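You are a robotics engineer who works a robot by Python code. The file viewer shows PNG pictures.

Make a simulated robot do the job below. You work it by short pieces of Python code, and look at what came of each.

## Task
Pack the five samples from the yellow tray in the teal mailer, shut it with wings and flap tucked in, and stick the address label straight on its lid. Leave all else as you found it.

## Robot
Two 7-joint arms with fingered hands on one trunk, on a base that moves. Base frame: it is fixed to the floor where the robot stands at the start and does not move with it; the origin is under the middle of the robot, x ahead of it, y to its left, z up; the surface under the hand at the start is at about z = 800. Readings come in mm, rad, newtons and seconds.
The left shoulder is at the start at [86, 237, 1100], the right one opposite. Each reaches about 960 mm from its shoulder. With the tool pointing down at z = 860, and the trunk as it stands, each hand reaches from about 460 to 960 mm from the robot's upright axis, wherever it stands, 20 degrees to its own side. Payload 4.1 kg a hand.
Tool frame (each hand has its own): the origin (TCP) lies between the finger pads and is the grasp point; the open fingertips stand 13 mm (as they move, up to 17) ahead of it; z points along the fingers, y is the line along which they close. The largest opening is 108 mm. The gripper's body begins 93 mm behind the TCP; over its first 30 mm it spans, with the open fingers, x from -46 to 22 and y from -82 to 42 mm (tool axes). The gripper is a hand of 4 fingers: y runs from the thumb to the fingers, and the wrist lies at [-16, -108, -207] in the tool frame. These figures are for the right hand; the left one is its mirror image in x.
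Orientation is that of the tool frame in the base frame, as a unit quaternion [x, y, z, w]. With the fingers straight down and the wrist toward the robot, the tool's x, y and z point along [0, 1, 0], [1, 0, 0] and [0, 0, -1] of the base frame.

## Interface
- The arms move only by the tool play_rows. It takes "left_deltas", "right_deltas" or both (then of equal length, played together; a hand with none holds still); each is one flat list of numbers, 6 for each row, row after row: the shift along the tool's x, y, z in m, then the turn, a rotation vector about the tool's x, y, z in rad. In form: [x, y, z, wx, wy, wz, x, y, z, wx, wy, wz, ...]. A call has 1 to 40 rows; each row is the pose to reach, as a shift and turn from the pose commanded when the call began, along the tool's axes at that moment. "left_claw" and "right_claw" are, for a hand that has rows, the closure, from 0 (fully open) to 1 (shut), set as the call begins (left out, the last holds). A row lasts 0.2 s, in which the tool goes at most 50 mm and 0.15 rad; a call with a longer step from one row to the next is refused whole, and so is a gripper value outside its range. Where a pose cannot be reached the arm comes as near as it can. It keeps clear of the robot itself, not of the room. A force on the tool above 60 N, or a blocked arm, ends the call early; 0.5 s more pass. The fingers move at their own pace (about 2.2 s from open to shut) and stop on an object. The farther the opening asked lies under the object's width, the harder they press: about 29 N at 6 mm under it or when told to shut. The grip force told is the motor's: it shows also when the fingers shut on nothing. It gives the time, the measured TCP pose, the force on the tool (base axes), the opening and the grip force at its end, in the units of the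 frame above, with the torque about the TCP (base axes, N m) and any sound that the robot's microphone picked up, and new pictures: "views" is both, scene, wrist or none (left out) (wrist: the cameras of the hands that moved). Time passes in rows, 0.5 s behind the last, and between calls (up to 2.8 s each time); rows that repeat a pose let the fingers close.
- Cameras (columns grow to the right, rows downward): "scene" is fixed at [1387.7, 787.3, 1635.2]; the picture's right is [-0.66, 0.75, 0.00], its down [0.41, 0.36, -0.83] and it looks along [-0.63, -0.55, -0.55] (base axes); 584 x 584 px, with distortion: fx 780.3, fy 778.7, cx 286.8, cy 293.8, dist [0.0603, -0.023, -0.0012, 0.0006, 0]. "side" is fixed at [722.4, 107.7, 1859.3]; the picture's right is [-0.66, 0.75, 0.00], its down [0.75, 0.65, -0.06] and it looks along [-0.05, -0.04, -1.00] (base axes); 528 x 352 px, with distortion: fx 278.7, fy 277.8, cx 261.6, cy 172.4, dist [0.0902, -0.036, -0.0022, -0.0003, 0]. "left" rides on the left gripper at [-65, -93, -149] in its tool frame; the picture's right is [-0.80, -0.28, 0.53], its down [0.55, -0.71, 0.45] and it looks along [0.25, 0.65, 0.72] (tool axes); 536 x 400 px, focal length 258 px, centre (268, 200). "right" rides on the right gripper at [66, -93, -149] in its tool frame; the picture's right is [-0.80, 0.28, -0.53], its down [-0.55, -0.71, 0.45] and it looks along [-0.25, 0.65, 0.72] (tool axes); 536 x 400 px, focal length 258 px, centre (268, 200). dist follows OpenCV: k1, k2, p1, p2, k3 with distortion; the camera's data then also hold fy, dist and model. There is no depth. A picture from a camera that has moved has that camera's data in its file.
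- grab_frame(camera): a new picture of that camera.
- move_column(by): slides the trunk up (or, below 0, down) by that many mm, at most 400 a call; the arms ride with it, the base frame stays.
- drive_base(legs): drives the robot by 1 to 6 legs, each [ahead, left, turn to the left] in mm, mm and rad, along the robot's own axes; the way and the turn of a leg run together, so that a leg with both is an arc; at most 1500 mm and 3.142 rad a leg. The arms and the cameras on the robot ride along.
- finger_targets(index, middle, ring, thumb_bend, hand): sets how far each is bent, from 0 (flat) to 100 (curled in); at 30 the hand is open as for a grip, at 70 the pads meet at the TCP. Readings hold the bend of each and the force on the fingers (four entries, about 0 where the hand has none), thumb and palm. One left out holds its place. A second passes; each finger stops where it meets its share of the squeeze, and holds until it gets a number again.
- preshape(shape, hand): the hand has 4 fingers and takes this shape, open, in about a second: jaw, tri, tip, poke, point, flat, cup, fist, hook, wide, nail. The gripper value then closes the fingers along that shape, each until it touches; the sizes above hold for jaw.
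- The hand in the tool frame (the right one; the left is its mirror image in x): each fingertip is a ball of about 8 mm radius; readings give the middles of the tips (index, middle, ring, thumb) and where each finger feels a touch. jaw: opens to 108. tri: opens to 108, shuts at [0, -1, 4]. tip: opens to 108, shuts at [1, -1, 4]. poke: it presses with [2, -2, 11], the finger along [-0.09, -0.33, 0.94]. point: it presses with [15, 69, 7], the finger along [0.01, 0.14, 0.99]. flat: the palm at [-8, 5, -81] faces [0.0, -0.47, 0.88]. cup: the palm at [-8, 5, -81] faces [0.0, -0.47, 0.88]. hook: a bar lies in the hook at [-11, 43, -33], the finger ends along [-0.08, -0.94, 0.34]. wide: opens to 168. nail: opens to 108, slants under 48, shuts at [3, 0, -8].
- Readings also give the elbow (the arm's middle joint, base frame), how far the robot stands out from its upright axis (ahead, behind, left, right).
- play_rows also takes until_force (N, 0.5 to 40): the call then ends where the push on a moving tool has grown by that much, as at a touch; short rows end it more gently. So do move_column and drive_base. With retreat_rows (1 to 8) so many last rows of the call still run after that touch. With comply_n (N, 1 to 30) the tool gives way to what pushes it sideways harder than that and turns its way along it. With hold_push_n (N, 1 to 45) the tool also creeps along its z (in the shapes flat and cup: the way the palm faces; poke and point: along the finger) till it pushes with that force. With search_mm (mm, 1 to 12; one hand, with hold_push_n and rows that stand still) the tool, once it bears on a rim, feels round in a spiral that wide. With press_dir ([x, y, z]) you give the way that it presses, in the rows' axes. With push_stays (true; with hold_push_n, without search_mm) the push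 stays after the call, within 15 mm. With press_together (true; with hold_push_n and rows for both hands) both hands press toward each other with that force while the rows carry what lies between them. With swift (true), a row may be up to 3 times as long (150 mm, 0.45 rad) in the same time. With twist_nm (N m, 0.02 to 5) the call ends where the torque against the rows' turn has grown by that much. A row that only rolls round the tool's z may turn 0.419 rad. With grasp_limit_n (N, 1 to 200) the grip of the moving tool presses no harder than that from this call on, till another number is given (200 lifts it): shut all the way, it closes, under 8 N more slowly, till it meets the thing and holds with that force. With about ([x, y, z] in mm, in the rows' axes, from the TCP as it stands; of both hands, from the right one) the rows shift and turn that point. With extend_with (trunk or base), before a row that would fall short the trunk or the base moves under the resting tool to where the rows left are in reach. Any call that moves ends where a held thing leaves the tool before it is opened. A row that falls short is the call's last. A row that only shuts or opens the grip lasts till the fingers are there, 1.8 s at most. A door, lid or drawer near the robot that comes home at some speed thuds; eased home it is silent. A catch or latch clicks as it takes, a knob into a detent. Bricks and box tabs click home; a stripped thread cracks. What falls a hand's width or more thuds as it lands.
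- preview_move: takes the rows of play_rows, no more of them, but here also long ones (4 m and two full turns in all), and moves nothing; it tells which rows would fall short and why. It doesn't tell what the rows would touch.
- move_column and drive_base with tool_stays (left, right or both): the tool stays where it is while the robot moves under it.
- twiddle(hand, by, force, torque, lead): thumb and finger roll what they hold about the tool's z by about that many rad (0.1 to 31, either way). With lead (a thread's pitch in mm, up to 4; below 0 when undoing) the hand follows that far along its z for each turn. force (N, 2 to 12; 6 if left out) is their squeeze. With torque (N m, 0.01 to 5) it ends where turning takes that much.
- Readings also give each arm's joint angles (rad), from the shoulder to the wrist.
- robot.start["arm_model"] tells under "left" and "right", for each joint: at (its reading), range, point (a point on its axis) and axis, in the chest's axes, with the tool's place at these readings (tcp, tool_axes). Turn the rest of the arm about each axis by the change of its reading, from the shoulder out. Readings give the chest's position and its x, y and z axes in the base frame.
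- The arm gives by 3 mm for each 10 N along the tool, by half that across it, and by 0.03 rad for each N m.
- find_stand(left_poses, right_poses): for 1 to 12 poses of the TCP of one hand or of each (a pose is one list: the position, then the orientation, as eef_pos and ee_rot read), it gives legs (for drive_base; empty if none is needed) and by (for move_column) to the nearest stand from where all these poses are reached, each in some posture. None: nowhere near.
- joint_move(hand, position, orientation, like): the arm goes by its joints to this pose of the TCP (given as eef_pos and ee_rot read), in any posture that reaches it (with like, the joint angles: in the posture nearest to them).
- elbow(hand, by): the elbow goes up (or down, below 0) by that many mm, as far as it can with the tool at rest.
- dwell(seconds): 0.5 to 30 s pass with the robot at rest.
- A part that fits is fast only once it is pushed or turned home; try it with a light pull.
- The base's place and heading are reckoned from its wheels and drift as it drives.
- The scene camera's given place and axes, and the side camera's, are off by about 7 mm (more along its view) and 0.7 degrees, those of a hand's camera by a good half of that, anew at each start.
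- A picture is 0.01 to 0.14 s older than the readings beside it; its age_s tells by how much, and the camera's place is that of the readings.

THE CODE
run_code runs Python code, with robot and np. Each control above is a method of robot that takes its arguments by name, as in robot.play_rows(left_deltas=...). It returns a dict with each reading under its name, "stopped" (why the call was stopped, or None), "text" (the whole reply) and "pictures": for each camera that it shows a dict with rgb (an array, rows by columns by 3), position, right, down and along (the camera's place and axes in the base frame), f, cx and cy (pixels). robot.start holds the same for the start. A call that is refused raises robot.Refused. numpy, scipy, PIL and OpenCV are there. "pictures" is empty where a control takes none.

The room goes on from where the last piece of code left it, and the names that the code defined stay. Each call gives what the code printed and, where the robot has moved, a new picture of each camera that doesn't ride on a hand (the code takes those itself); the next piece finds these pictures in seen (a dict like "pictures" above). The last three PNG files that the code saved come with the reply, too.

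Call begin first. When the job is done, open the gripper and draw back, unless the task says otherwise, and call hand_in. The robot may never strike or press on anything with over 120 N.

Request:
begin()

```text
The code runs in /workdir/runs/start0.
t: 0.0
left_eef_pos: [580.4, 343.3, 1046.4]
left_ee_rot: [0.707, 0.707, 0.0, 0.0]
left_wrist_force: [0.2, 0.7, 0.1]
left_ft_torque: [0.0, 0.02, -0.02]
left_opening: 107.8
left_grip_force: 0.0
left_shape: jaw
left_bend: [30.0, 30.0, 30.0, 30.0]
left_finger forces: [0.0, 0.0, 0.1, 0.0, 0.0, 0.1]
left_fingertips: [[-8.3, 61.3, 4.0], [9.5, 61.5, 4.0], [27.9, 62.0, -0.4], [7.0, -60.5, 2.2]]
left_joint angles: [0.799, 1.141, -0.182, 2.234, 1.157, -1.834, 0.901]
left_elbow: [294.1, 552.6, 1030.7]
right_eef_pos: [663.0, -125.4, 1033.3]
right_ee_rot: [0.707, 0.707, -0.001, 0.0]
right_wrist_force: [-0.4, -0.3, 0.1]
right_ft_torque: [0.0, 0.01, 0.0]
right_opening: 107.7
right_grip_force: 0.1
right_shape: jaw
right_bend: [30.0, 30.0, 30.0, 30.0]
right_finger forces: [0.0, 0.0, 0.0, 0.0, 0.0, 0.1]
right_fingertips: [[9.4, 60.9, 3.3], [-9.4, 61.8, 4.0], [-27.8, 61.6, -0.1], [-7.0, -61.3, 1.4]]
right_joint angles: [1.531, 0.965, -1.014, 1.658, -1.941, 1.499, -2.145]
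right_elbow: [412.0, -436.1, 1181.1]
trunk travel left (down, up): [-600.0, 340.0]
robot x, y, heading: [1.6, 2.7, -0.003]
stands out: [744.0, 289.0, 638.0, 513.0]
chest position: [5.0, 2.1, 1092.1]
chest axes: [[1.0, 0.0, -0.0042], [0.0, 1.0, -0.0007], [0.0042, 0.0007, 1.0]]
at 0 s; pictures: scene, side
```

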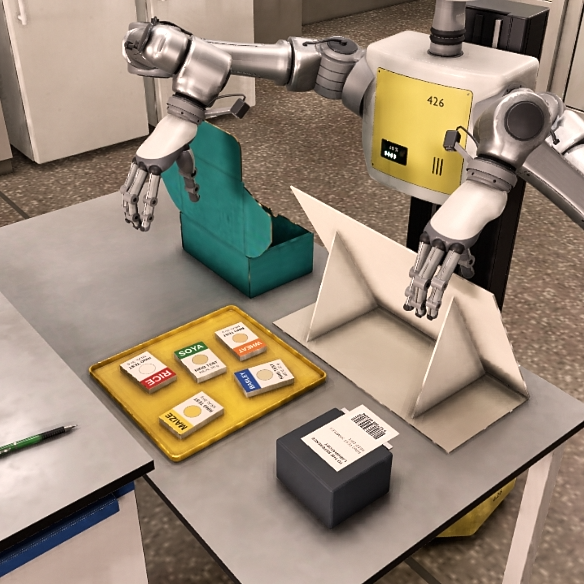

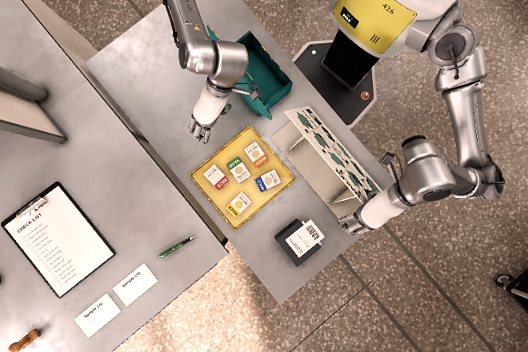

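```python
import json
print(robot.start.keys())
for k,v in robot.start.items():
    if k not in ('pictures','text'): print(k, v)
for c,p in robot.start['pictures'].items():
    print(c,{k:(v if k!='rgb' else v.shape) for k,v in p.items()})
from PIL import Image
def save(p,name,scale=2,crop=None):
    a=p['rgb'] if isinstance(p,dict) else p
    im=Image.fromarray(np.asarray(a).astype(np.uint8))
    if crop: im=im.crop(crop)
    im=im.resize((int(im.width*scale),int(im.height*scale)),Image.LANCZOS)
    im.save(name)
r=robot.grab_frame(camera='left'); print(r.keys()); 
pl=r['pictures']['left']
pr=robot.grab_frame(camera='right')['pictures']['right']
save(pl,'l.png');save(pr,'r.png');save(robot.start['pictures']['scene'],'s.png')
print([m for m in dir(robot) if not m.startswith('_')])
```

```text
dict_keys(['stopped', 'text', 't', 'left_eef_pos', 'left_ee_rot', 'left_wrist_force', 'left_ft_torque', 'left_opening', 'left_grip_force', 'left_shape', 'left_bend', 'left_finger forces', 'left_fingertips', 'left_joint angles', 'left_elbow', 'right_eef_pos', 'right_ee_rot', 'right_wrist_force', 'right_ft_torque', 'right_opening', 'right_grip_force', 'right_shape', 'right_bend', 'right_finger forces', 'right_fingertips', 'right_joint angles', 'right_elbow', 'trunk travel left (down, up)', 'robot x, y, heading', 'stands out', 'chest position', 'chest axes', 'pictures', 'arm_model'])
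stopped None
t 0.0
left_eef_pos [580.4, 343.3, 1046.4]
left_ee_rot [0.707, 0.707, 0.0, 0.0]
left_wrist_force [0.2, 0.7, 0.1]
left_ft_torque [0.0, 0.02, -0.02]
left_opening 107.8
left_grip_force 0.0
left_shape jaw
left_bend [30.0, 30.0, 30.0, 30.0]
left_finger forces [0.0, 0.0, 0.1, 0.0, 0.0, 0.1]
left_fingertips [[-8.3, 61.3, 4.0], [9.5, 61.5, 4.0], [27.9, 62.0, -0.4], [7.0, -60.5, 2.2]]
left_joint angles [0.799, 1.141, -0.182, 2.234, 1.157, -1.834, 0.901]
left_elbow [294.1, 552.6, 1030.7]
right_eef_pos [663.0, -125.4, 1033.3]
right_ee_rot [0.707, 0.707, -0.001, 0.0]
right_wrist_force [-0.4, -0.3, 0.1]
right_ft_torque [0.0, 0.01, 0.0]
right_opening 107.7
right_grip_force 0.1
right_shape jaw
right_bend [30.0, 30.0, 30.0, 30.0]
right_finger forces [0.0, 0.0, 0.0, 0.0, 0.0, 0.1]
right_fingertips [[9.4, 60.9, 3.3], [-9.4, 61.8, 4.0], [-27.8, 61.6, -0.1], [-7.0, -61.3, 1.4]]
right_joint angles [1.531, 0.965, -1.014, 1.658, -1.941, 1.499, -2.145]
right_elbow [412.0, -436.1, 1181.1]
trunk travel left (down, up) [-600.0, 340.0]
robot x, y, heading [1.6, 2.7, -0.003]
stands out [744.0, 289.0, 638.0, 513.0]
chest position [5.0, 2.1, 1092.1]
chest axes [[1.0, 0.0, -0.0042], [0.0, 1.0, -0.0007], [0.0042, 0.0007, 1.0]]
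arm_model {'left': {'at': [0.80006, 1.14214, -0.18169, 2.23489, 1.15663, -1.83364, 0.90042], 'range': [[-1.15192, 2.96706], [-0.40143, 2.56563], [-2.56563, 2.56563], [0.03491, 2.51327], [-2.86234, 2.86234], [-2.00713, 2.00713], [-3.00197, 3.00197]], 'point': [[65.4, 164.9, 0.7], [80.9, 236.5, 7.1], [135.9, 334.1, -18.2], [288.8, 552.6, -59.7], [349.5, 488.0, 5.8], [461.7, 358.5, 164.8], [495.1, 358.6, 121.1]], 'axis': [[0.0013, -0.9551, -0.2962], [0.6938, -0.2125, 0.6881], [-0.4786, -0.85, 0.2201], [0.4039, -0.4357, -0.8044], [-0.319, 0.757, -0.5702], [-0.6223, -0.6211, -0.4764], [-0.6074, -0.0008, 0.7944]], 'slides': [False, False, False, False, False, False, False], 'tcp': [571.4, 342.5, -41.4], 'tool_axes': [[-0.0003, 1.0, 0.0007], [1.0, 0.0003, 0.007], [0.007, 0.0007, -1.0]]}, 'right': {'at': [1.52978, 0.96569, -1.01491, 1.65876, -1.94168, 1.50011, -2.14553], 'range': [[-1.15192, 2.96706], [-0.40143, 2.56563], [-2.56563, 2.56563], [0.03491, 2.51327], [-2.86234, 2.86234], [-2.00713, 2.00713], [-3.00197, 3.00197]], 'point': [[65.4, -166.4, 0.5], [87.0, -233.9, 20.4], [177.2, -302.8, 38.2], [404.8, -438.7, 88.8], [481.0, -366.9, 123.4], [543.8, -143.5, 151.7], [577.2, -143.5, 108.0]], 'axis': [[-0.0012, -0.9556, 0.2948], [-0.0369, -0.2946, -0.9549], [0.7851, -0.5997, 0.1547], [-0.2949, -0.1424, 0.9448], [0.4734, 0.8371, 0.274], [-0.6667, 0.5439, -0.5097], [0.6077, 0.0007, -0.7942]], 'slides': [False, False, False, False, False, False, False], 'tcp': [653.6, -127.1, -54.5], 'tool_axes': [[-0.0002, 1.0, 0.0007], [1.0, 0.0002, 0.0074], [0.0074, 0.0007, -1.0]]}}
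scene {'position': array([1387.7,  787.3, 1635.2]), 'right': array([-0.6617,  0.7498,  0.    ]), 'down': array([ 0.4128,  0.3644, -0.8347]), 'along': array([-0.6259, -0.5524, -0.5506]), 'f': 780.3, 'cx': 286.8, 'cy': 293.8, 'fy': 778.7, 'dist': array([ 0.0603, -0.023 , -0.0012,  0.0006,  0.    ]), 'model': 'radial', 'age_s': 0.12, 'rgb': (584, 584, 3)}
right {'position': array([ 568.5,  -60. , 1182.4]), 'right': array([ 0.2825, -0.7982,  0.532 ]), 'down': array([-0.7056, -0.5487, -0.4485]), 'along': array([ 0.65  , -0.2487, -0.7182]), 'f': 258.5, 'cx': 268.0, 'cy': 200.0, 'age_s': 0.1, 'rgb': (400, 536, 3)}
left {'position': array([ 486.4,  277.6, 1195.1]), 'right': array([-0.283 , -0.798 , -0.5321]), 'down': array([-0.7074,  0.5483, -0.4461]), 'along': array([ 0.6477,  0.2501, -0.7196]), 'f': 258.5, 'cx': 268.0, 'cy': 200.0, 'age_s': 0.116, 'rgb': (400, 536, 3)}
side {'position': array([ 722.4,  107.7, 1859.3]), 'right': array([-0.6558,  0.7549,  0.    ]), 'down': array([ 0.7533,  0.6544, -0.0649]), 'along': array([-0.049 , -0.0426, -0.9979]), 'f': 278.7, 'cx': 261.6, 'cy': 172.4, 'fy': 277.8, 'dist': array([ 0.0902, -0.036 , -0.0022, -0.0003,  0.    ]), 'model': 'radial', 'age_s': 0.125, 'rgb': (352, 528, 3)}
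dict_keys(['stopped', 'text', 'taken', 'pictures'])
['Refused', 'start']
at 0 s; pictures: l.png, r.png, s.png
```

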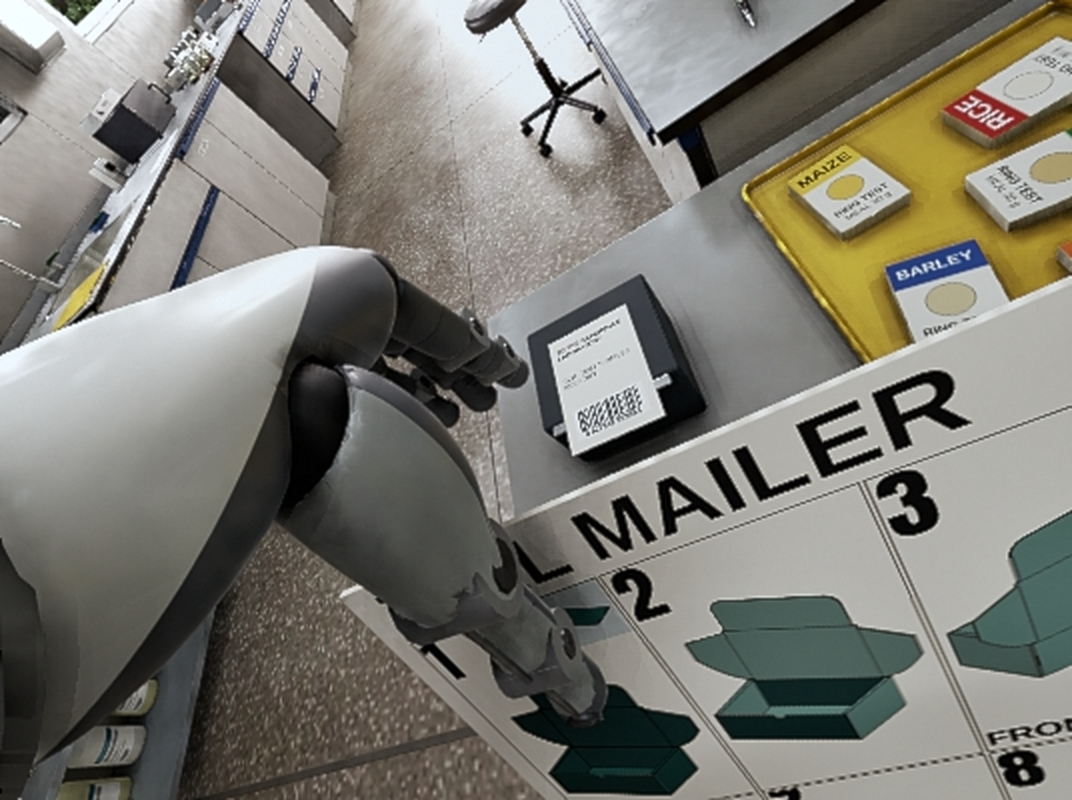

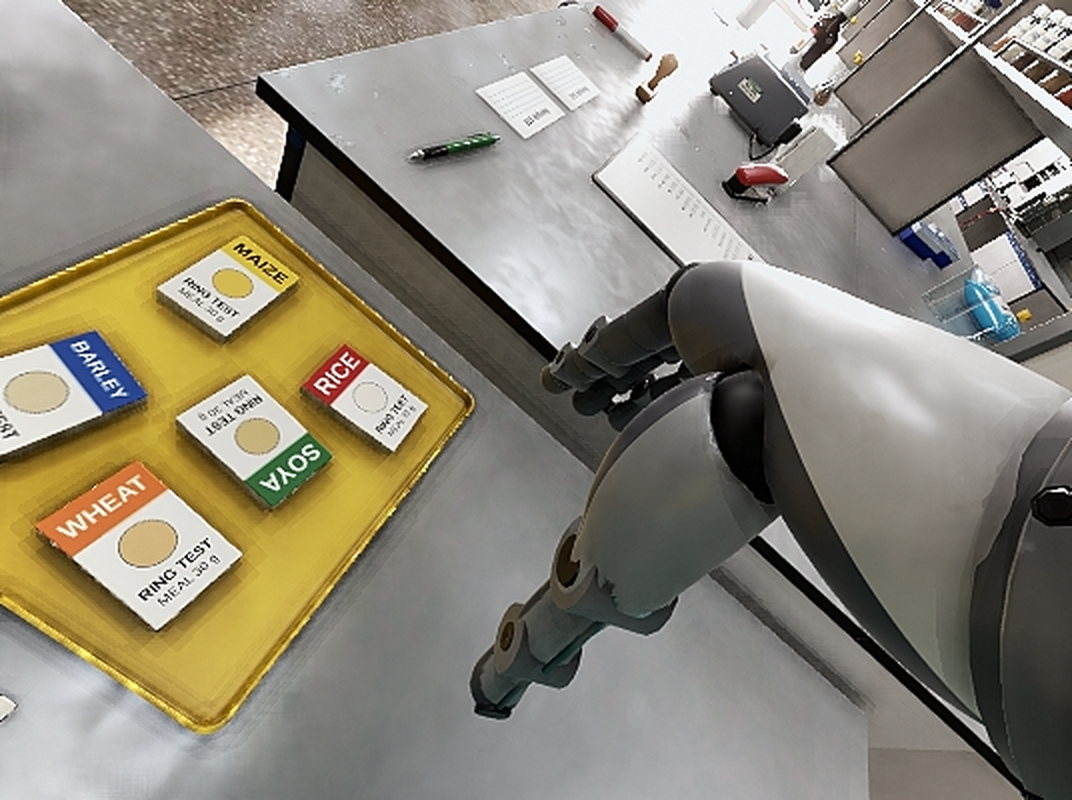

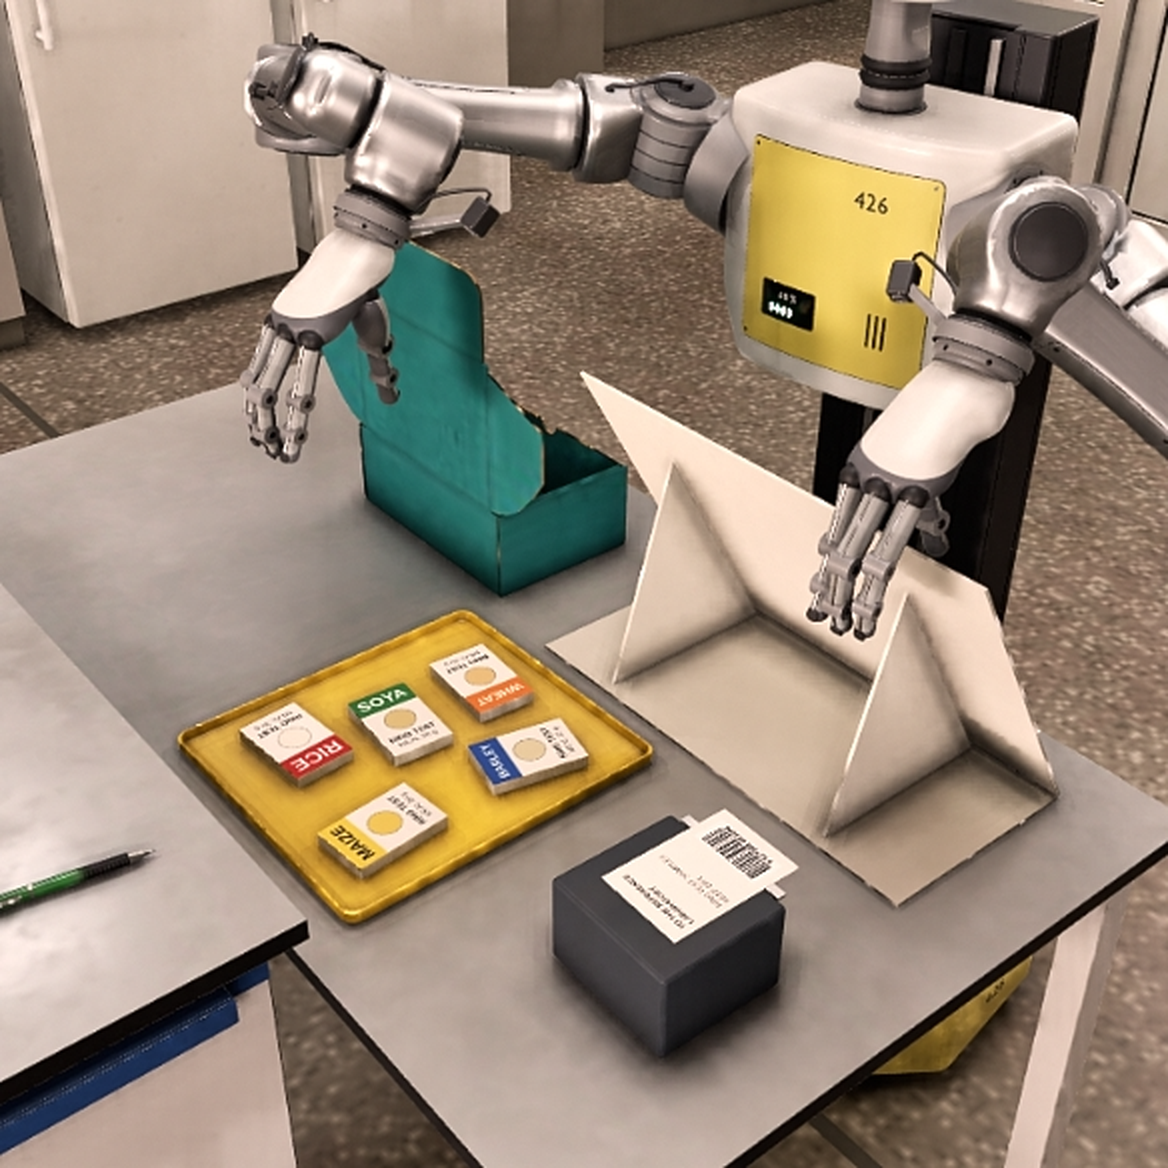

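```python
import cv2
from scipy.spatial.transform import Rotation as Rot, Slerp
from PIL import ImageDraw
S={'last':robot.start}
def upd(r):
    S['last']={**S['last'],**{k:v for k,v in r.items()}}
    return r
def pose(h):
    r=S['last']; return np.array(r[h+'_eef_pos'],float), Rot.from_quat(r[h+'_ee_rot'])
def ray(p,u,v):
    fx=p['f']; fy=p.get('fy',fx)
    if 'dist' in p:
        K=np.array([[fx,0,p['cx']],[0,fy,p['cy']],[0,0,1]])
        x,y=cv2.undistortPoints(np.array([[[u,v]]],float),K,np.array(p['dist'],float))[0,0]
    else: x,y=(u-p['cx'])/fx,(v-p['cy'])/fy
    d=np.array(p['right'])*x+np.array(p['down'])*y+np.array(p['along'])
    return np.array(p['position'],float),d/np.linalg.norm(d)
def onz(p,u,v,z):
    o,d=ray(p,u,v); return o+d*(z-o[2])/d[2]
def proj(p,X):
    X=np.atleast_2d(np.array(X,float))-np.array(p['position'])
    c=np.stack([X@p['right'],X@p['down'],X@p['along']],1)
    fx=p['f']; fy=p.get('fy',fx)
    K=np.array([[fx,0,p['cx']],[0,fy,p['cy']],[0,0,1]],float)
    d=np.array(p.get('dist',[0,0,0,0,0]),float)
    return cv2.projectPoints(c,np.zeros(3),np.zeros(3),K,d)[0][:,0,:]
def tri(obs):
    A=np.zeros((3,3));b=np.zeros(3);rs=[]
    for p,u,v in obs:
        o,d=ray(p,u,v);M=np.eye(3)-np.outer(d,d);A+=M;b+=M@o;rs.append((o,M))
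    X=np.linalg.solve(A,b)
    return X,[round(float(np.linalg.norm(M@(X-o))),1) for o,M in rs]
def grab(c): return robot.grab_frame(camera=c)['pictures'][c]
np.set_printoptions(precision=1,suppress=True,linewidth=150)
def show(p,name,crop=None,scale=3,grid=20,pts=None,gamma=1.0):
    a=np.asarray(p['rgb']).astype(np.uint8)
    if gamma!=1.0: a=(255*(a/255.)**gamma).astype(np.uint8)
    im=Image.fromarray(a)
    if crop is None: crop=(0,0,im.width,im.height)
    crop=tuple(int(c) for c in crop)
    im=im.crop(crop); im=im.resize((int(im.width*scale),int(im.height*scale)),Image.BICUBIC)
    d=ImageDraw.Draw(im)
    if grid:
        for u in range((crop[0]//grid+1)*grid,crop[2],grid):
            x=(u+.5-crop[0])*scale; d.line([x,0,x,8],fill=(255,0,0)); d.text((x+2,8),str(u),fill=(255,0,0))
        for v in range((crop[1]//grid+1)*grid,crop[3],grid):
            y=(v+.5-crop[1])*scale; d.line([0,y,8,y],fill=(255,0,0)); d.text((10,y-5),str(v),fill=(255,0,0))
    if pts is not None:
        for q in proj(p,pts):
            x=(q[0]+.5-crop[0])*scale;y=(q[1]+.5-crop[1])*scale
            d.ellipse([x-2,y-2,x+2,y+2],fill=(255,0,255))
    im.save(name)
P0=robot.start['pictures']
show(P0['side'],'a.png',crop=(170,10,410,290),scale=4.5)
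show(P0['scene'],'b.png',crop=(140,100,340,320),scale=5,gamma=0.7)
show(P0['scene'],'c.png',crop=(260,380,420,540),scale=6,gamma=0.8)
```

```text
at 0 s; pictures: a.png, b.png, c.png
```

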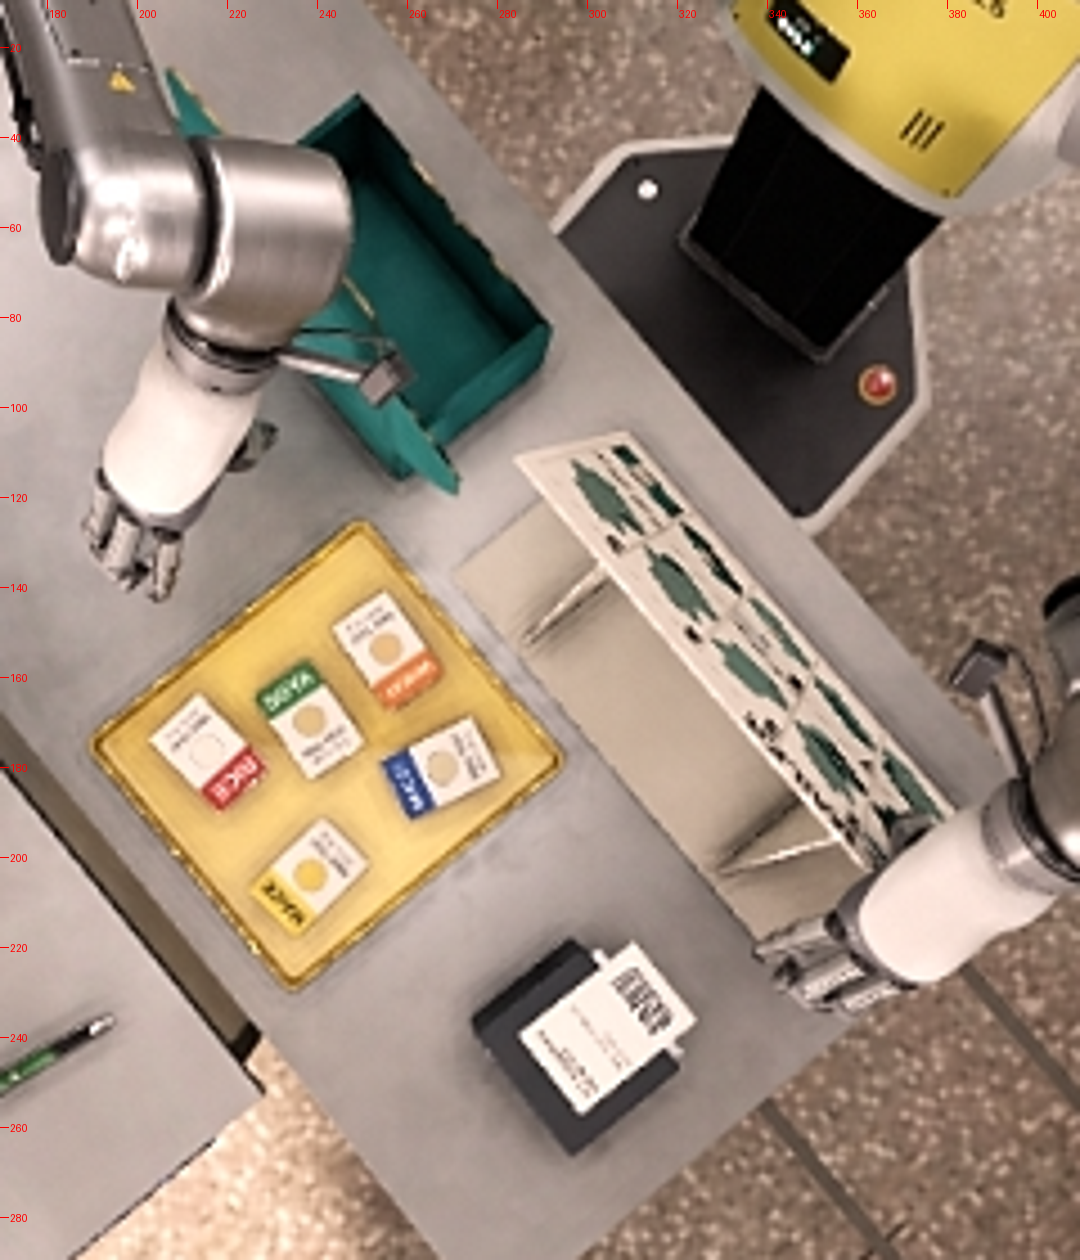

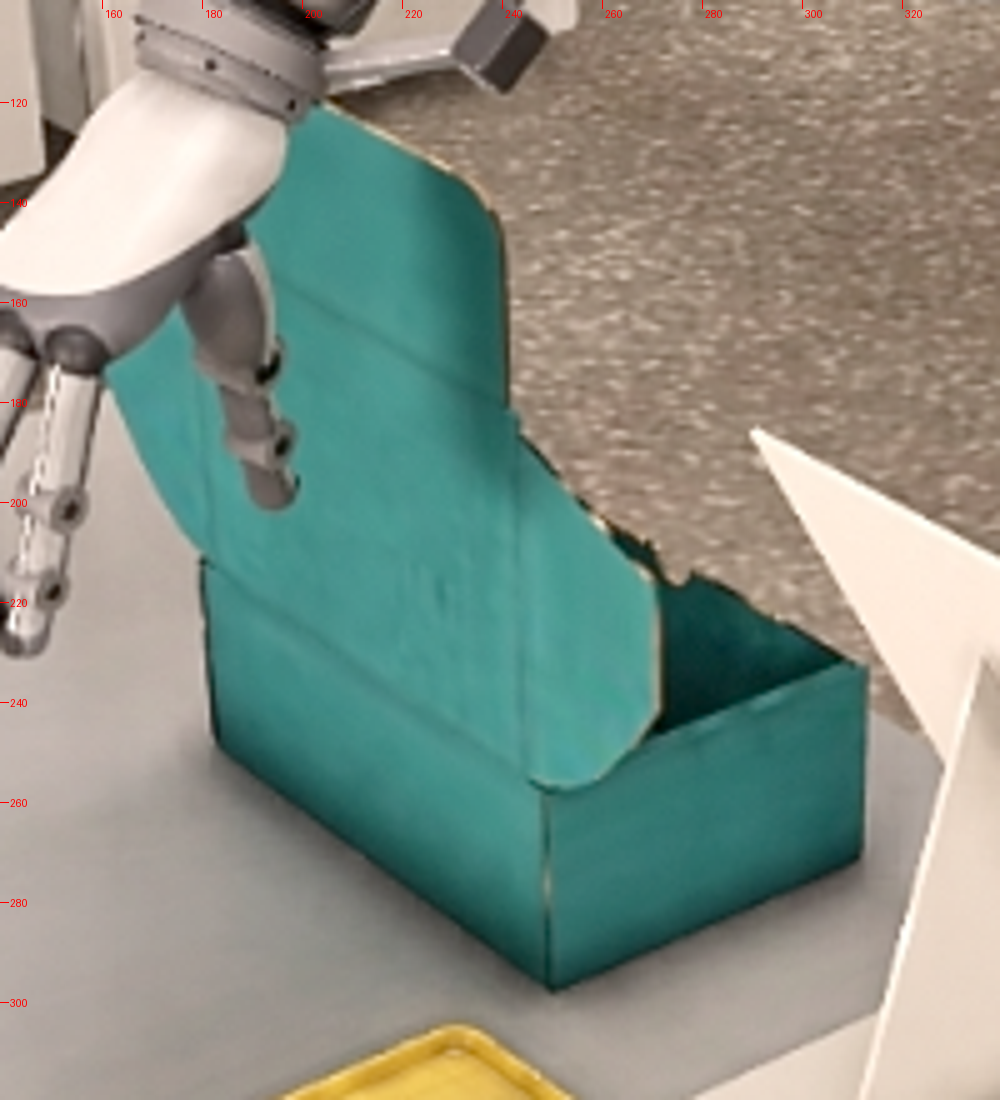

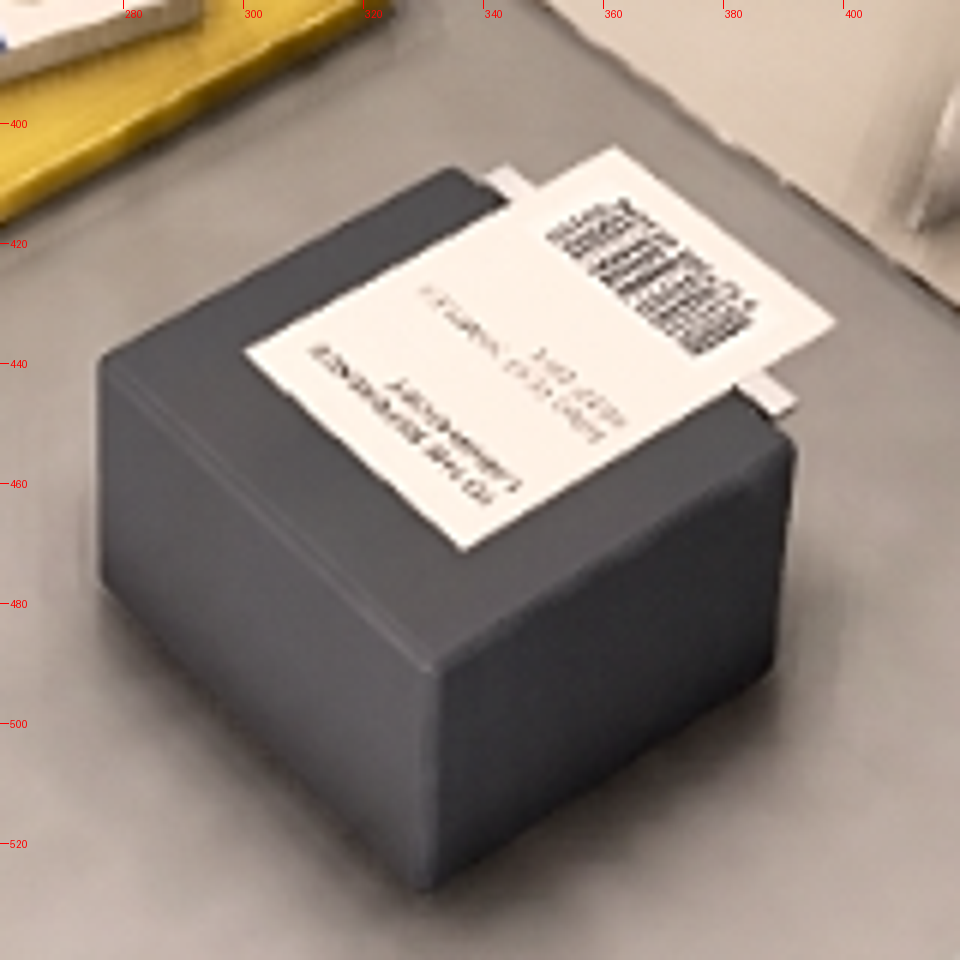

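```python
def px(crop,scale,x,y): return crop[0]+x/scale-0.5, crop[1]+y/scale-0.5
sc=P0['scene'];sd=P0['side']
A=lambda x,y:(sd,*px((170,10),4.5,x,y))
B=lambda x,y:(sc,*px((140,100),5,x,y))
C=lambda x,y:(sc,*px((260,380),6,x,y))
Sx=lambda x,y:(sc,*px((0,0),2,x,y))
L=lambda x,y:(pl,*px((0,0),2,x,y))
R=lambda x,y:(pr,*px((0,0),2,x,y))
for n,o in dict(boxFLtop=[A(551,328),B(867,668)],boxBLbot=[A(402,479),B(551,992)],wingtip=[A(458,492),B(660,570)],
  signTopR=[A(515,457),B(752,428)],signbaseBR=[A(455,569),Sx(545,647)],
  lab1=[A(633,942),C(615,146),L(665,417)],lab2=[A(696,1021),C(837,321),L(574,457)],lab3=[A(583,1115),C(465,551),L(548,343)],lab4=[A(519,1036),C(244,351),L(626,304)],
  wheat=[A(386,650),Sx(480,677),R(149,543)],soya=[A(310,720),Sx(400,719),R(257,437)],rice=[A(208,748),Sx(295,738),R(370,397),L(1028,86)],
  barley=[A(443,768),Sx(529,749),R(36,392),L(951,299)],maize=[A(311,874),Sx(385,823),R(232,283),L(845,187)]).items():
    print(n,*tri(o))
print('box bottom', onz(*B(551,992),800), onz(*B(217,742),800), onz(*B(862,858),800))
print('table', onz(*A(600,290),800), onz(*A(950,750),800), onz(*A(850,1020),800))
```

```text
boxFLtop [364.6 -55.8 901.3] [5.6, 5.6]
boxBLbot [512.8 -83.6 813. ] [3.6, 3.6]
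wingtip [ 535.3   -7.7 1027.5] [6.4, 6.4]
signTopR [ 506.6   10.4 1075. ] [4.5, 4.5]
signbaseBR [540.9  -0.3 808.6] [3.3, 3.3]
lab1 [683.8 302.5 886. ] [5.0, 5.5, 1.0]
lab2 [697.7 375.9 884.9] [4.2, 5.5, 1.4]
lab3 [809.4 356.3 887.1] [3.5, 5.5, 2.6]
lab4 [795.2 282.1 886.9] [4.3, 4.9, 0.9]
wheat [633.8   1.7 827.5] [1.7, 8.2, 6.5]
soya [718.3  -6.9 827.7] [2.3, 6.9, 4.6]
rice [793.  -50.9 828.8] [5.2, 6.1, 3.8, 6.8]
barley [678.4 101.8 826.7] [1.5, 7.8, 7.1, 4.1]
maize [814.6  78.9 827. ] [3.1, 6.9, 5.8, 5.9]
box bottom [496.4 -94.7 800. ] [ 451.4 -334.5  800. ] [341.5 -67.9 800. ]
table [279.3 -67.2 800. ] [388.6 409.1 800. ] [614.8 489.3 800. ]
at 0 s; pictures: none, as the robot has not moved
```

```python
print(tri([L(342,593),Sx(990,590)]))
def brief(r,hs=('left','right')):
    print('stopped:',r.get('stopped'),'t',r.get('t'))
    for h in hs:
        if h+'_eef_pos' in r: print(h,r[h+'_eef_pos'],r[h+'_ee_rot'],'F',r[h+'_wrist_force'],'T',r.get(h+'_ft_torque'),'open',r[h+'_opening'],'grip',r[h+'_grip_force'],'ff',r.get(h+'_finger forces'))
    for l in r['text'].split('\n'):
        if any(w in l.lower() for w in ('sound','short','click','thud','note','warn','touch')): print('  >>',l)
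r=upd(robot.move_column(by=180)); print(r['text'])
pl1=grab('left');pr1=grab('right')
show(pl1,'l.png',scale=2,grid=50);show(pr1,'r.png',scale=2,grid=50)
```

```text
(array([ 574.2,  422.3, 1070.2]), [6.2, 6.2])
t: 2.7
left_eef_pos: [582.0, 344.7, 1224.7]
left_ee_rot: [0.707, 0.707, -0.001, 0.0]
left_wrist_force: [-0.4, -0.4, -0.1]
left_ft_torque: [0.01, 0.01, -0.02]
left_opening: 107.8
left_grip_force: 0.0
left_shape: jaw
left_bend: [30.0, 30.0, 30.0, 30.0]
left_finger forces: [0.0, 0.0, 0.0, 0.0, 0.0, 0.0]
left_fingertips: [[-8.3, 61.3, 4.0], [9.5, 61.5, 4.0], [27.9, 62.0, -0.4], [7.0, -60.5, 2.2]]
left_joint angles: [0.803, 1.143, -0.182, 2.232, 1.161, -1.834, 0.901]
left_elbow: [293.0, 554.7, 1212.2]
right_eef_pos: [663.1, -126.0, 1212.3]
right_ee_rot: [0.707, 0.707, -0.002, 0.001]
right_wrist_force: [-0.8, 0.9, 0.1]
right_ft_torque: [-0.01, -0.01, 0.01]
right_opening: 107.7
right_grip_force: 0.1
right_shape: jaw
right_bend: [30.0, 30.0, 30.0, 30.0]
right_finger forces: [0.0, 0.0, 0.1, 0.0, 0.0, 0.1]
right_fingertips: [[9.4, 60.9, 3.3], [-9.4, 61.8, 4.0], [-27.8, 61.6, -0.1], [-7.0, -61.3, 1.4]]
right_joint angles: [1.532, 0.967, -1.016, 1.66, -1.939, 1.503, -2.145]
right_elbow: [410.5, -439.9, 1358.5]
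trunk travel left (down, up): [-780.0, 160.0]
robot x, y, heading: [1.6, 2.7, -0.003]
stands out: [744.0, 289.0, 638.0, 512.0]
chest position: [5.1, 1.6, 1273.1]
chest axes: [[1.0, 0.0, -0.0045], [0.0, 1.0, -0.0007], [0.0045, 0.0007, 1.0]]
at 3 s; pictures: scene, side, l.png, r.png
```

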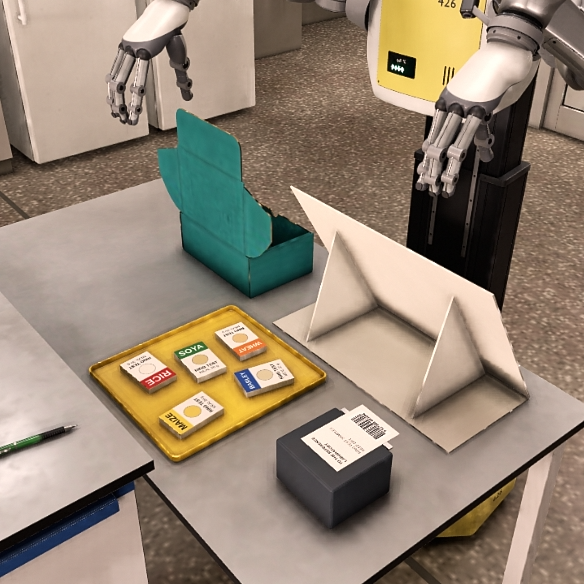

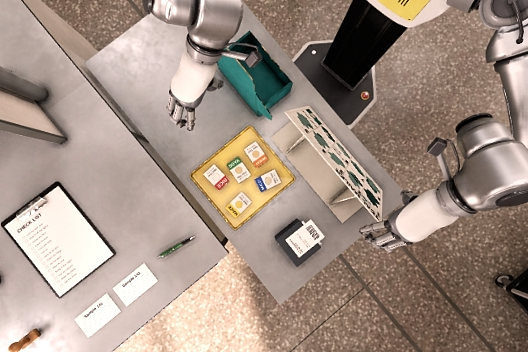

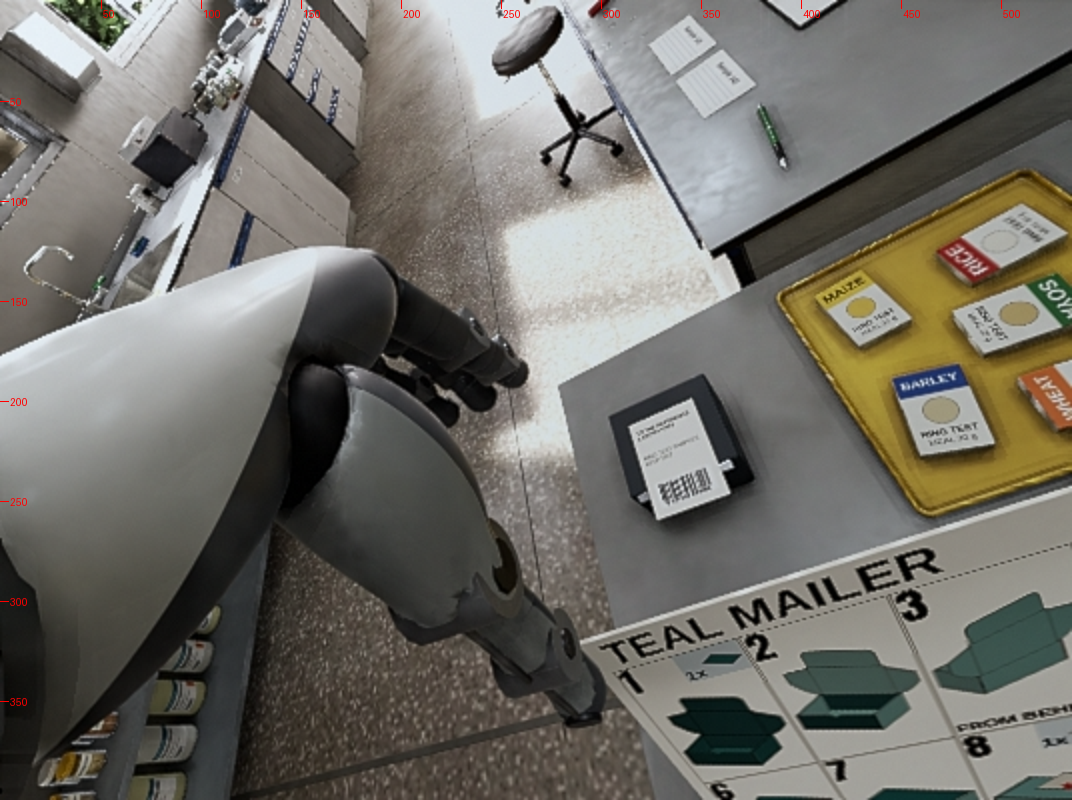

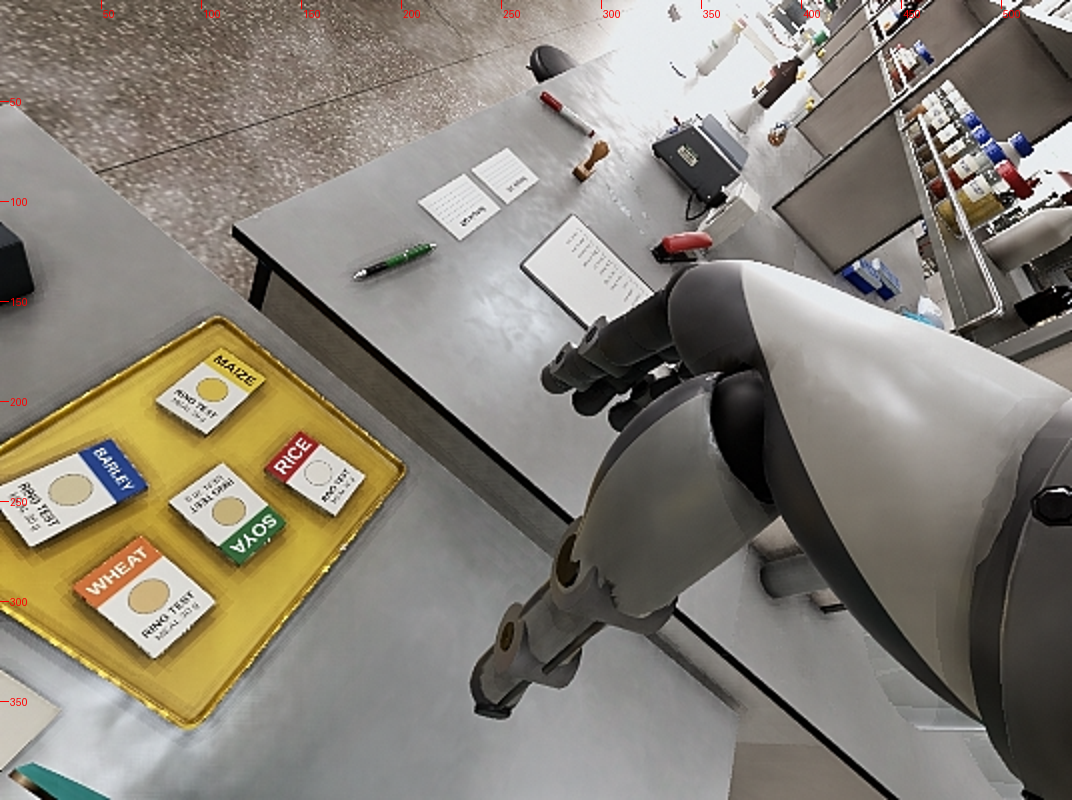

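```python
RD=Rot.from_quat([0.70710678,0.70710678,0,0])
def Rz(d): return Rot.from_euler('z',d,degrees=True)
def Ry(d): return Rot.from_euler('y',d,degrees=True)
def Rx(d): return Rot.from_euler('x',d,degrees=True)
def path(p0,R0,wps,step=40,ang=0.12,n=None):
    out=[]
    for p1,R1 in wps:
        p1=np.array(p1,float); R1=R0 if R1 is None else R1
        rv=(R0.inv()*R1).as_rotvec()
        k=n or max(1,int(np.ceil(max(np.linalg.norm(p1-p0)/step,np.linalg.norm(rv)/ang))))
        for i in range(1,k+1):
            out.append((p0+(p1-p0)*i/k, R0*Rot.from_rotvec(rv*i/k)))
        p0,R0=p1,R1
    return out
def rows(p0,R0,ps):
    o=[]
    for p,Rr in ps: o+=list(R0.inv().apply(p-p0)/1000)+list((R0.inv()*Rr).as_rotvec())
    return [float(x) for x in o]
def preview(h,wps):
    p0,R0=pose(h)
    ps=[(np.array(p,float),R0 if r is None else r) for p,r in wps]
    r=robot.preview_move(**{h+'_deltas':rows(p0,R0,ps)}); print(r['text']); return r
def go(h,wps,step=40,ang=0.12,hold=0,claw=None,quiet=False,**kw):
    p0,R0=pose(h)
    ps=path(p0,R0,wps,step,ang); ps+= [ps[-1]]*hold
    while ps:
        ch,ps=ps[:40],ps[40:]
        a={h+'_deltas':rows(p0,R0,ch)}
        if claw is not None: a[h+'_claw']=claw
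        r=upd(robot.play_rows(**a,**kw))
        p0,R0=ch[-1]
        if r['stopped']: break
    if not quiet:
        brief(r,(h,)); p,Rr=pose(h); print('   err',p-p0,np.degrees((Rr*R0.inv()).as_rotvec()))
    return r
preview('left',[((450,400,1225),RD),((340,400,1180),RD)])
preview('right',[((500,-280,1225),RD),((380,-330,1200),RD)])
```

```text
left hand would fall short: row 2 (row 2: joint 4 at its end (1 is at the shoulder); short by 104.0 mm and 0.0 rad; another posture of the arm reaches the last pose; with extend_with the robot looks for a place from which the rows are in reach)
left fingertips at the last pose, as now bent (base frame): [[398.0, 390.0, 1178.0], [399.0, 409.0, 1178.0], [399.0, 427.0, 1182.0], [276.0, 406.0, 1180.0]]
every row is in reach
right fingertips at the last pose, as now bent (base frame): [[439.0, -321.0, 1196.0], [440.0, -340.0, 1196.0], [440.0, -358.0, 1200.0], [317.0, -337.0, 1198.0]]
at 3 s; pictures: scene, side
```

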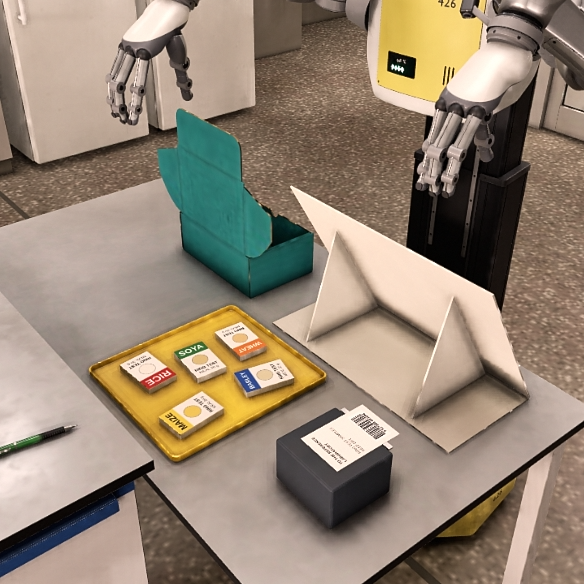

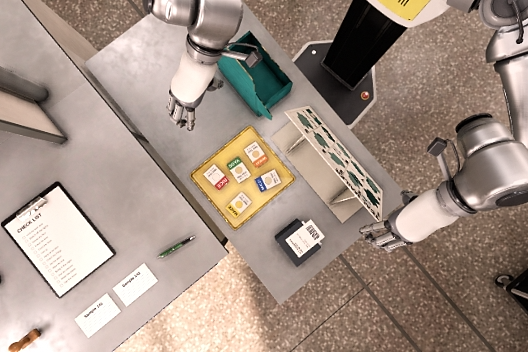

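```python
r=go('right',[((660,-200,1240),RD),((500,-300,1240),RD)])
pr2=grab('right')
r=go('right',[((390,-340,1200),RD)])
pr3=grab('right')
show(pr2,'a.png',scale=2,grid=50,gamma=.8);show(pr3,'b.png',scale=2,grid=50,gamma=.8)
```

```text
stopped: None t 4.6
right [497.4, -299.7, 1240.5] [0.707, 0.707, 0.003, 0.001] F [0.6, -0.7, -0.8] T [0.0, -0.01, -0.02] open 107.7 grip 0.0 ff [0.0, 0.1, 0.1, 0.0, 0.0, 0.0]
   err [-2.6  0.3  0.5] [ 0.2 -0.3  0. ]
stopped: None t 5.8
right [391.1, -340.6, 1202.5] [0.707, 0.707, 0.002, 0.0] F [-0.1, -0.6, 0.4] T [0.02, -0.03, 0.0] open 107.7 grip 0.0 ff [0.0, 0.1, 0.0, 0.0, 0.1, 0.0]
   err [ 1.1 -0.6  2.5] [ 0.2 -0.2 -0. ]
at 6 s; pictures: scene, side, a.png, b.png
```

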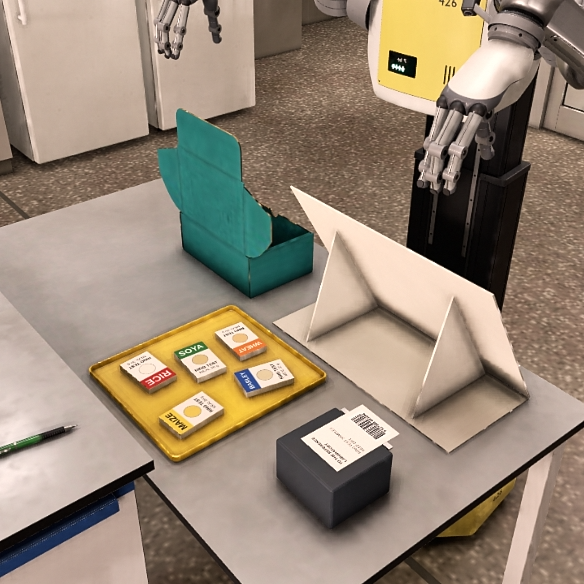

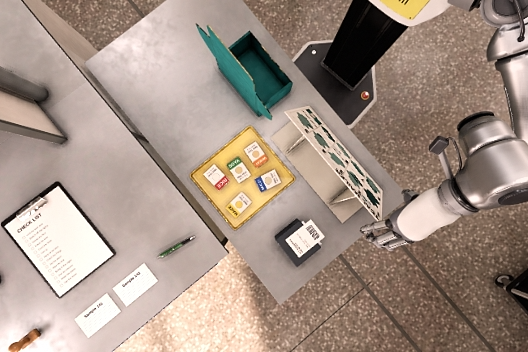

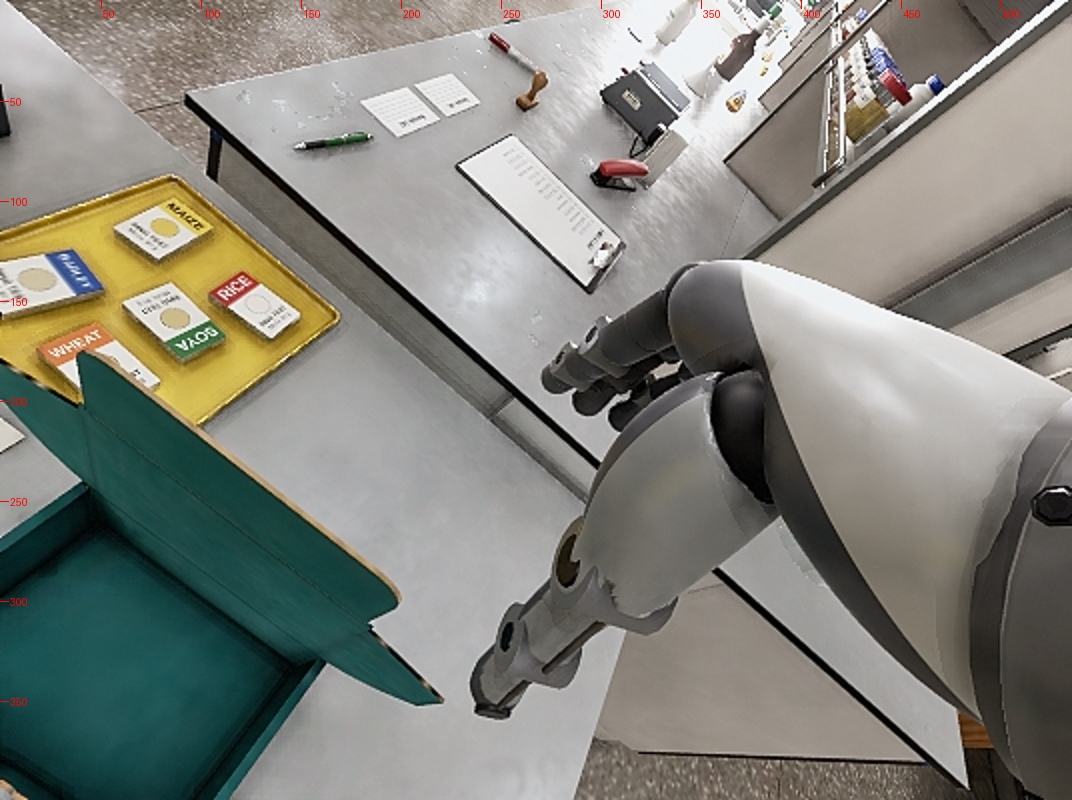

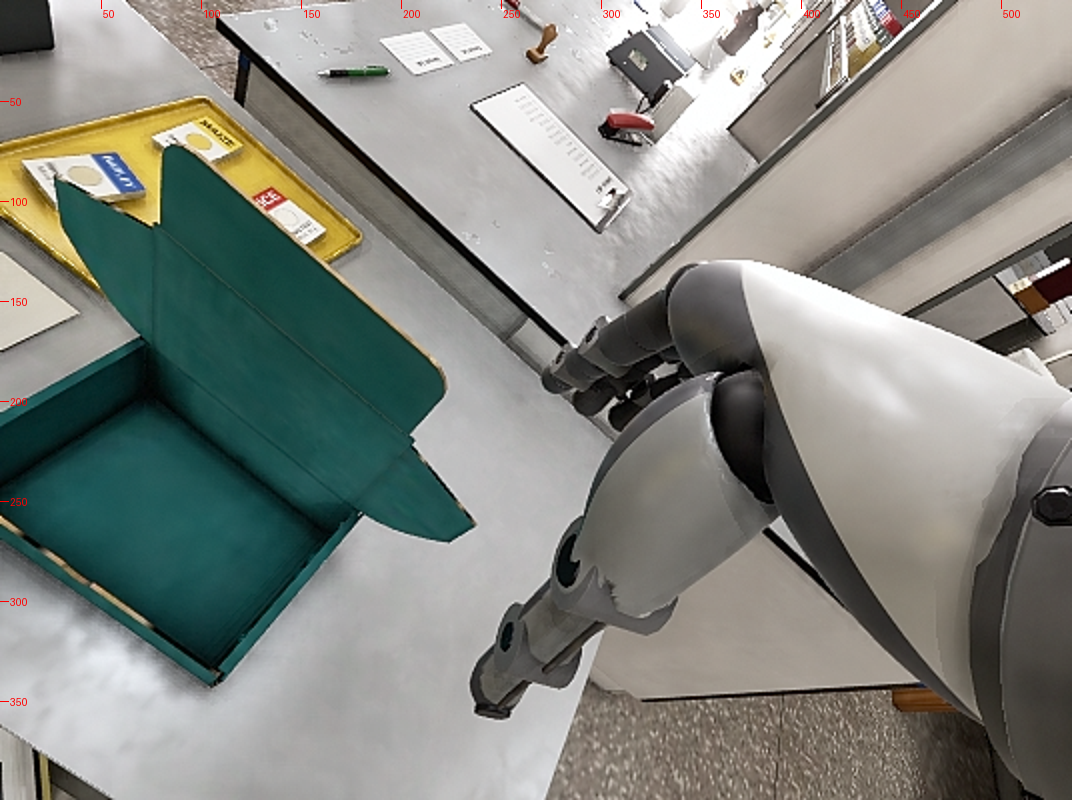

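```python
S4=seen
R1=Rz(35)*RD
preview('right',[((400,-300,1200),R1)])
r=go('right',[((400,-300,1200),R1)])
pr4=grab('right')
show(pr4,'a.png',scale=2.4,grid=50,gamma=.7)
show(S4['side'],'b.png',crop=(185,10,305,130),scale=8,grid=10,gamma=.7)
show(S4['scene'],'c.png',crop=(140,100,340,320),scale=5,grid=10,gamma=.7)
```

```text
right hand would fall short: row 1 (row 1: joint 7 at its end (1 is at the shoulder); short by 6.0 mm and 0.087 rad; another posture of the arm reaches the last pose; with extend_with the robot looks for a place from which the rows are in reach)
right fingertips at the last pose, as now bent (base frame): [[444.0, -258.0, 1193.0], [456.0, -273.0, 1193.0], [466.0, -288.0, 1197.0], [353.0, -341.0, 1196.0]]
stopped: None t 7.4
right [398.3, -307.8, 1196.9] [0.501, 0.865, -0.003, -0.001] F [0.2, -0.5, -0.5] T [0.04, -0.03, -0.01] open 107.7 grip 0.0 ff [0.0, 0.1, 0.0, 0.1, 0.0, 0.0]
  >> right hand out of reach, approached as far as the arm can: row 6 (row 6: joint 7 at its end (1 is at the shoulder); short by 6.0 mm and 0.087 rad)
   err [-1.7 -7.8 -3.1] [-0.3  0.3 -5.2]
at 7 s; pictures: scene, side, a.png, b.png, c.png
```

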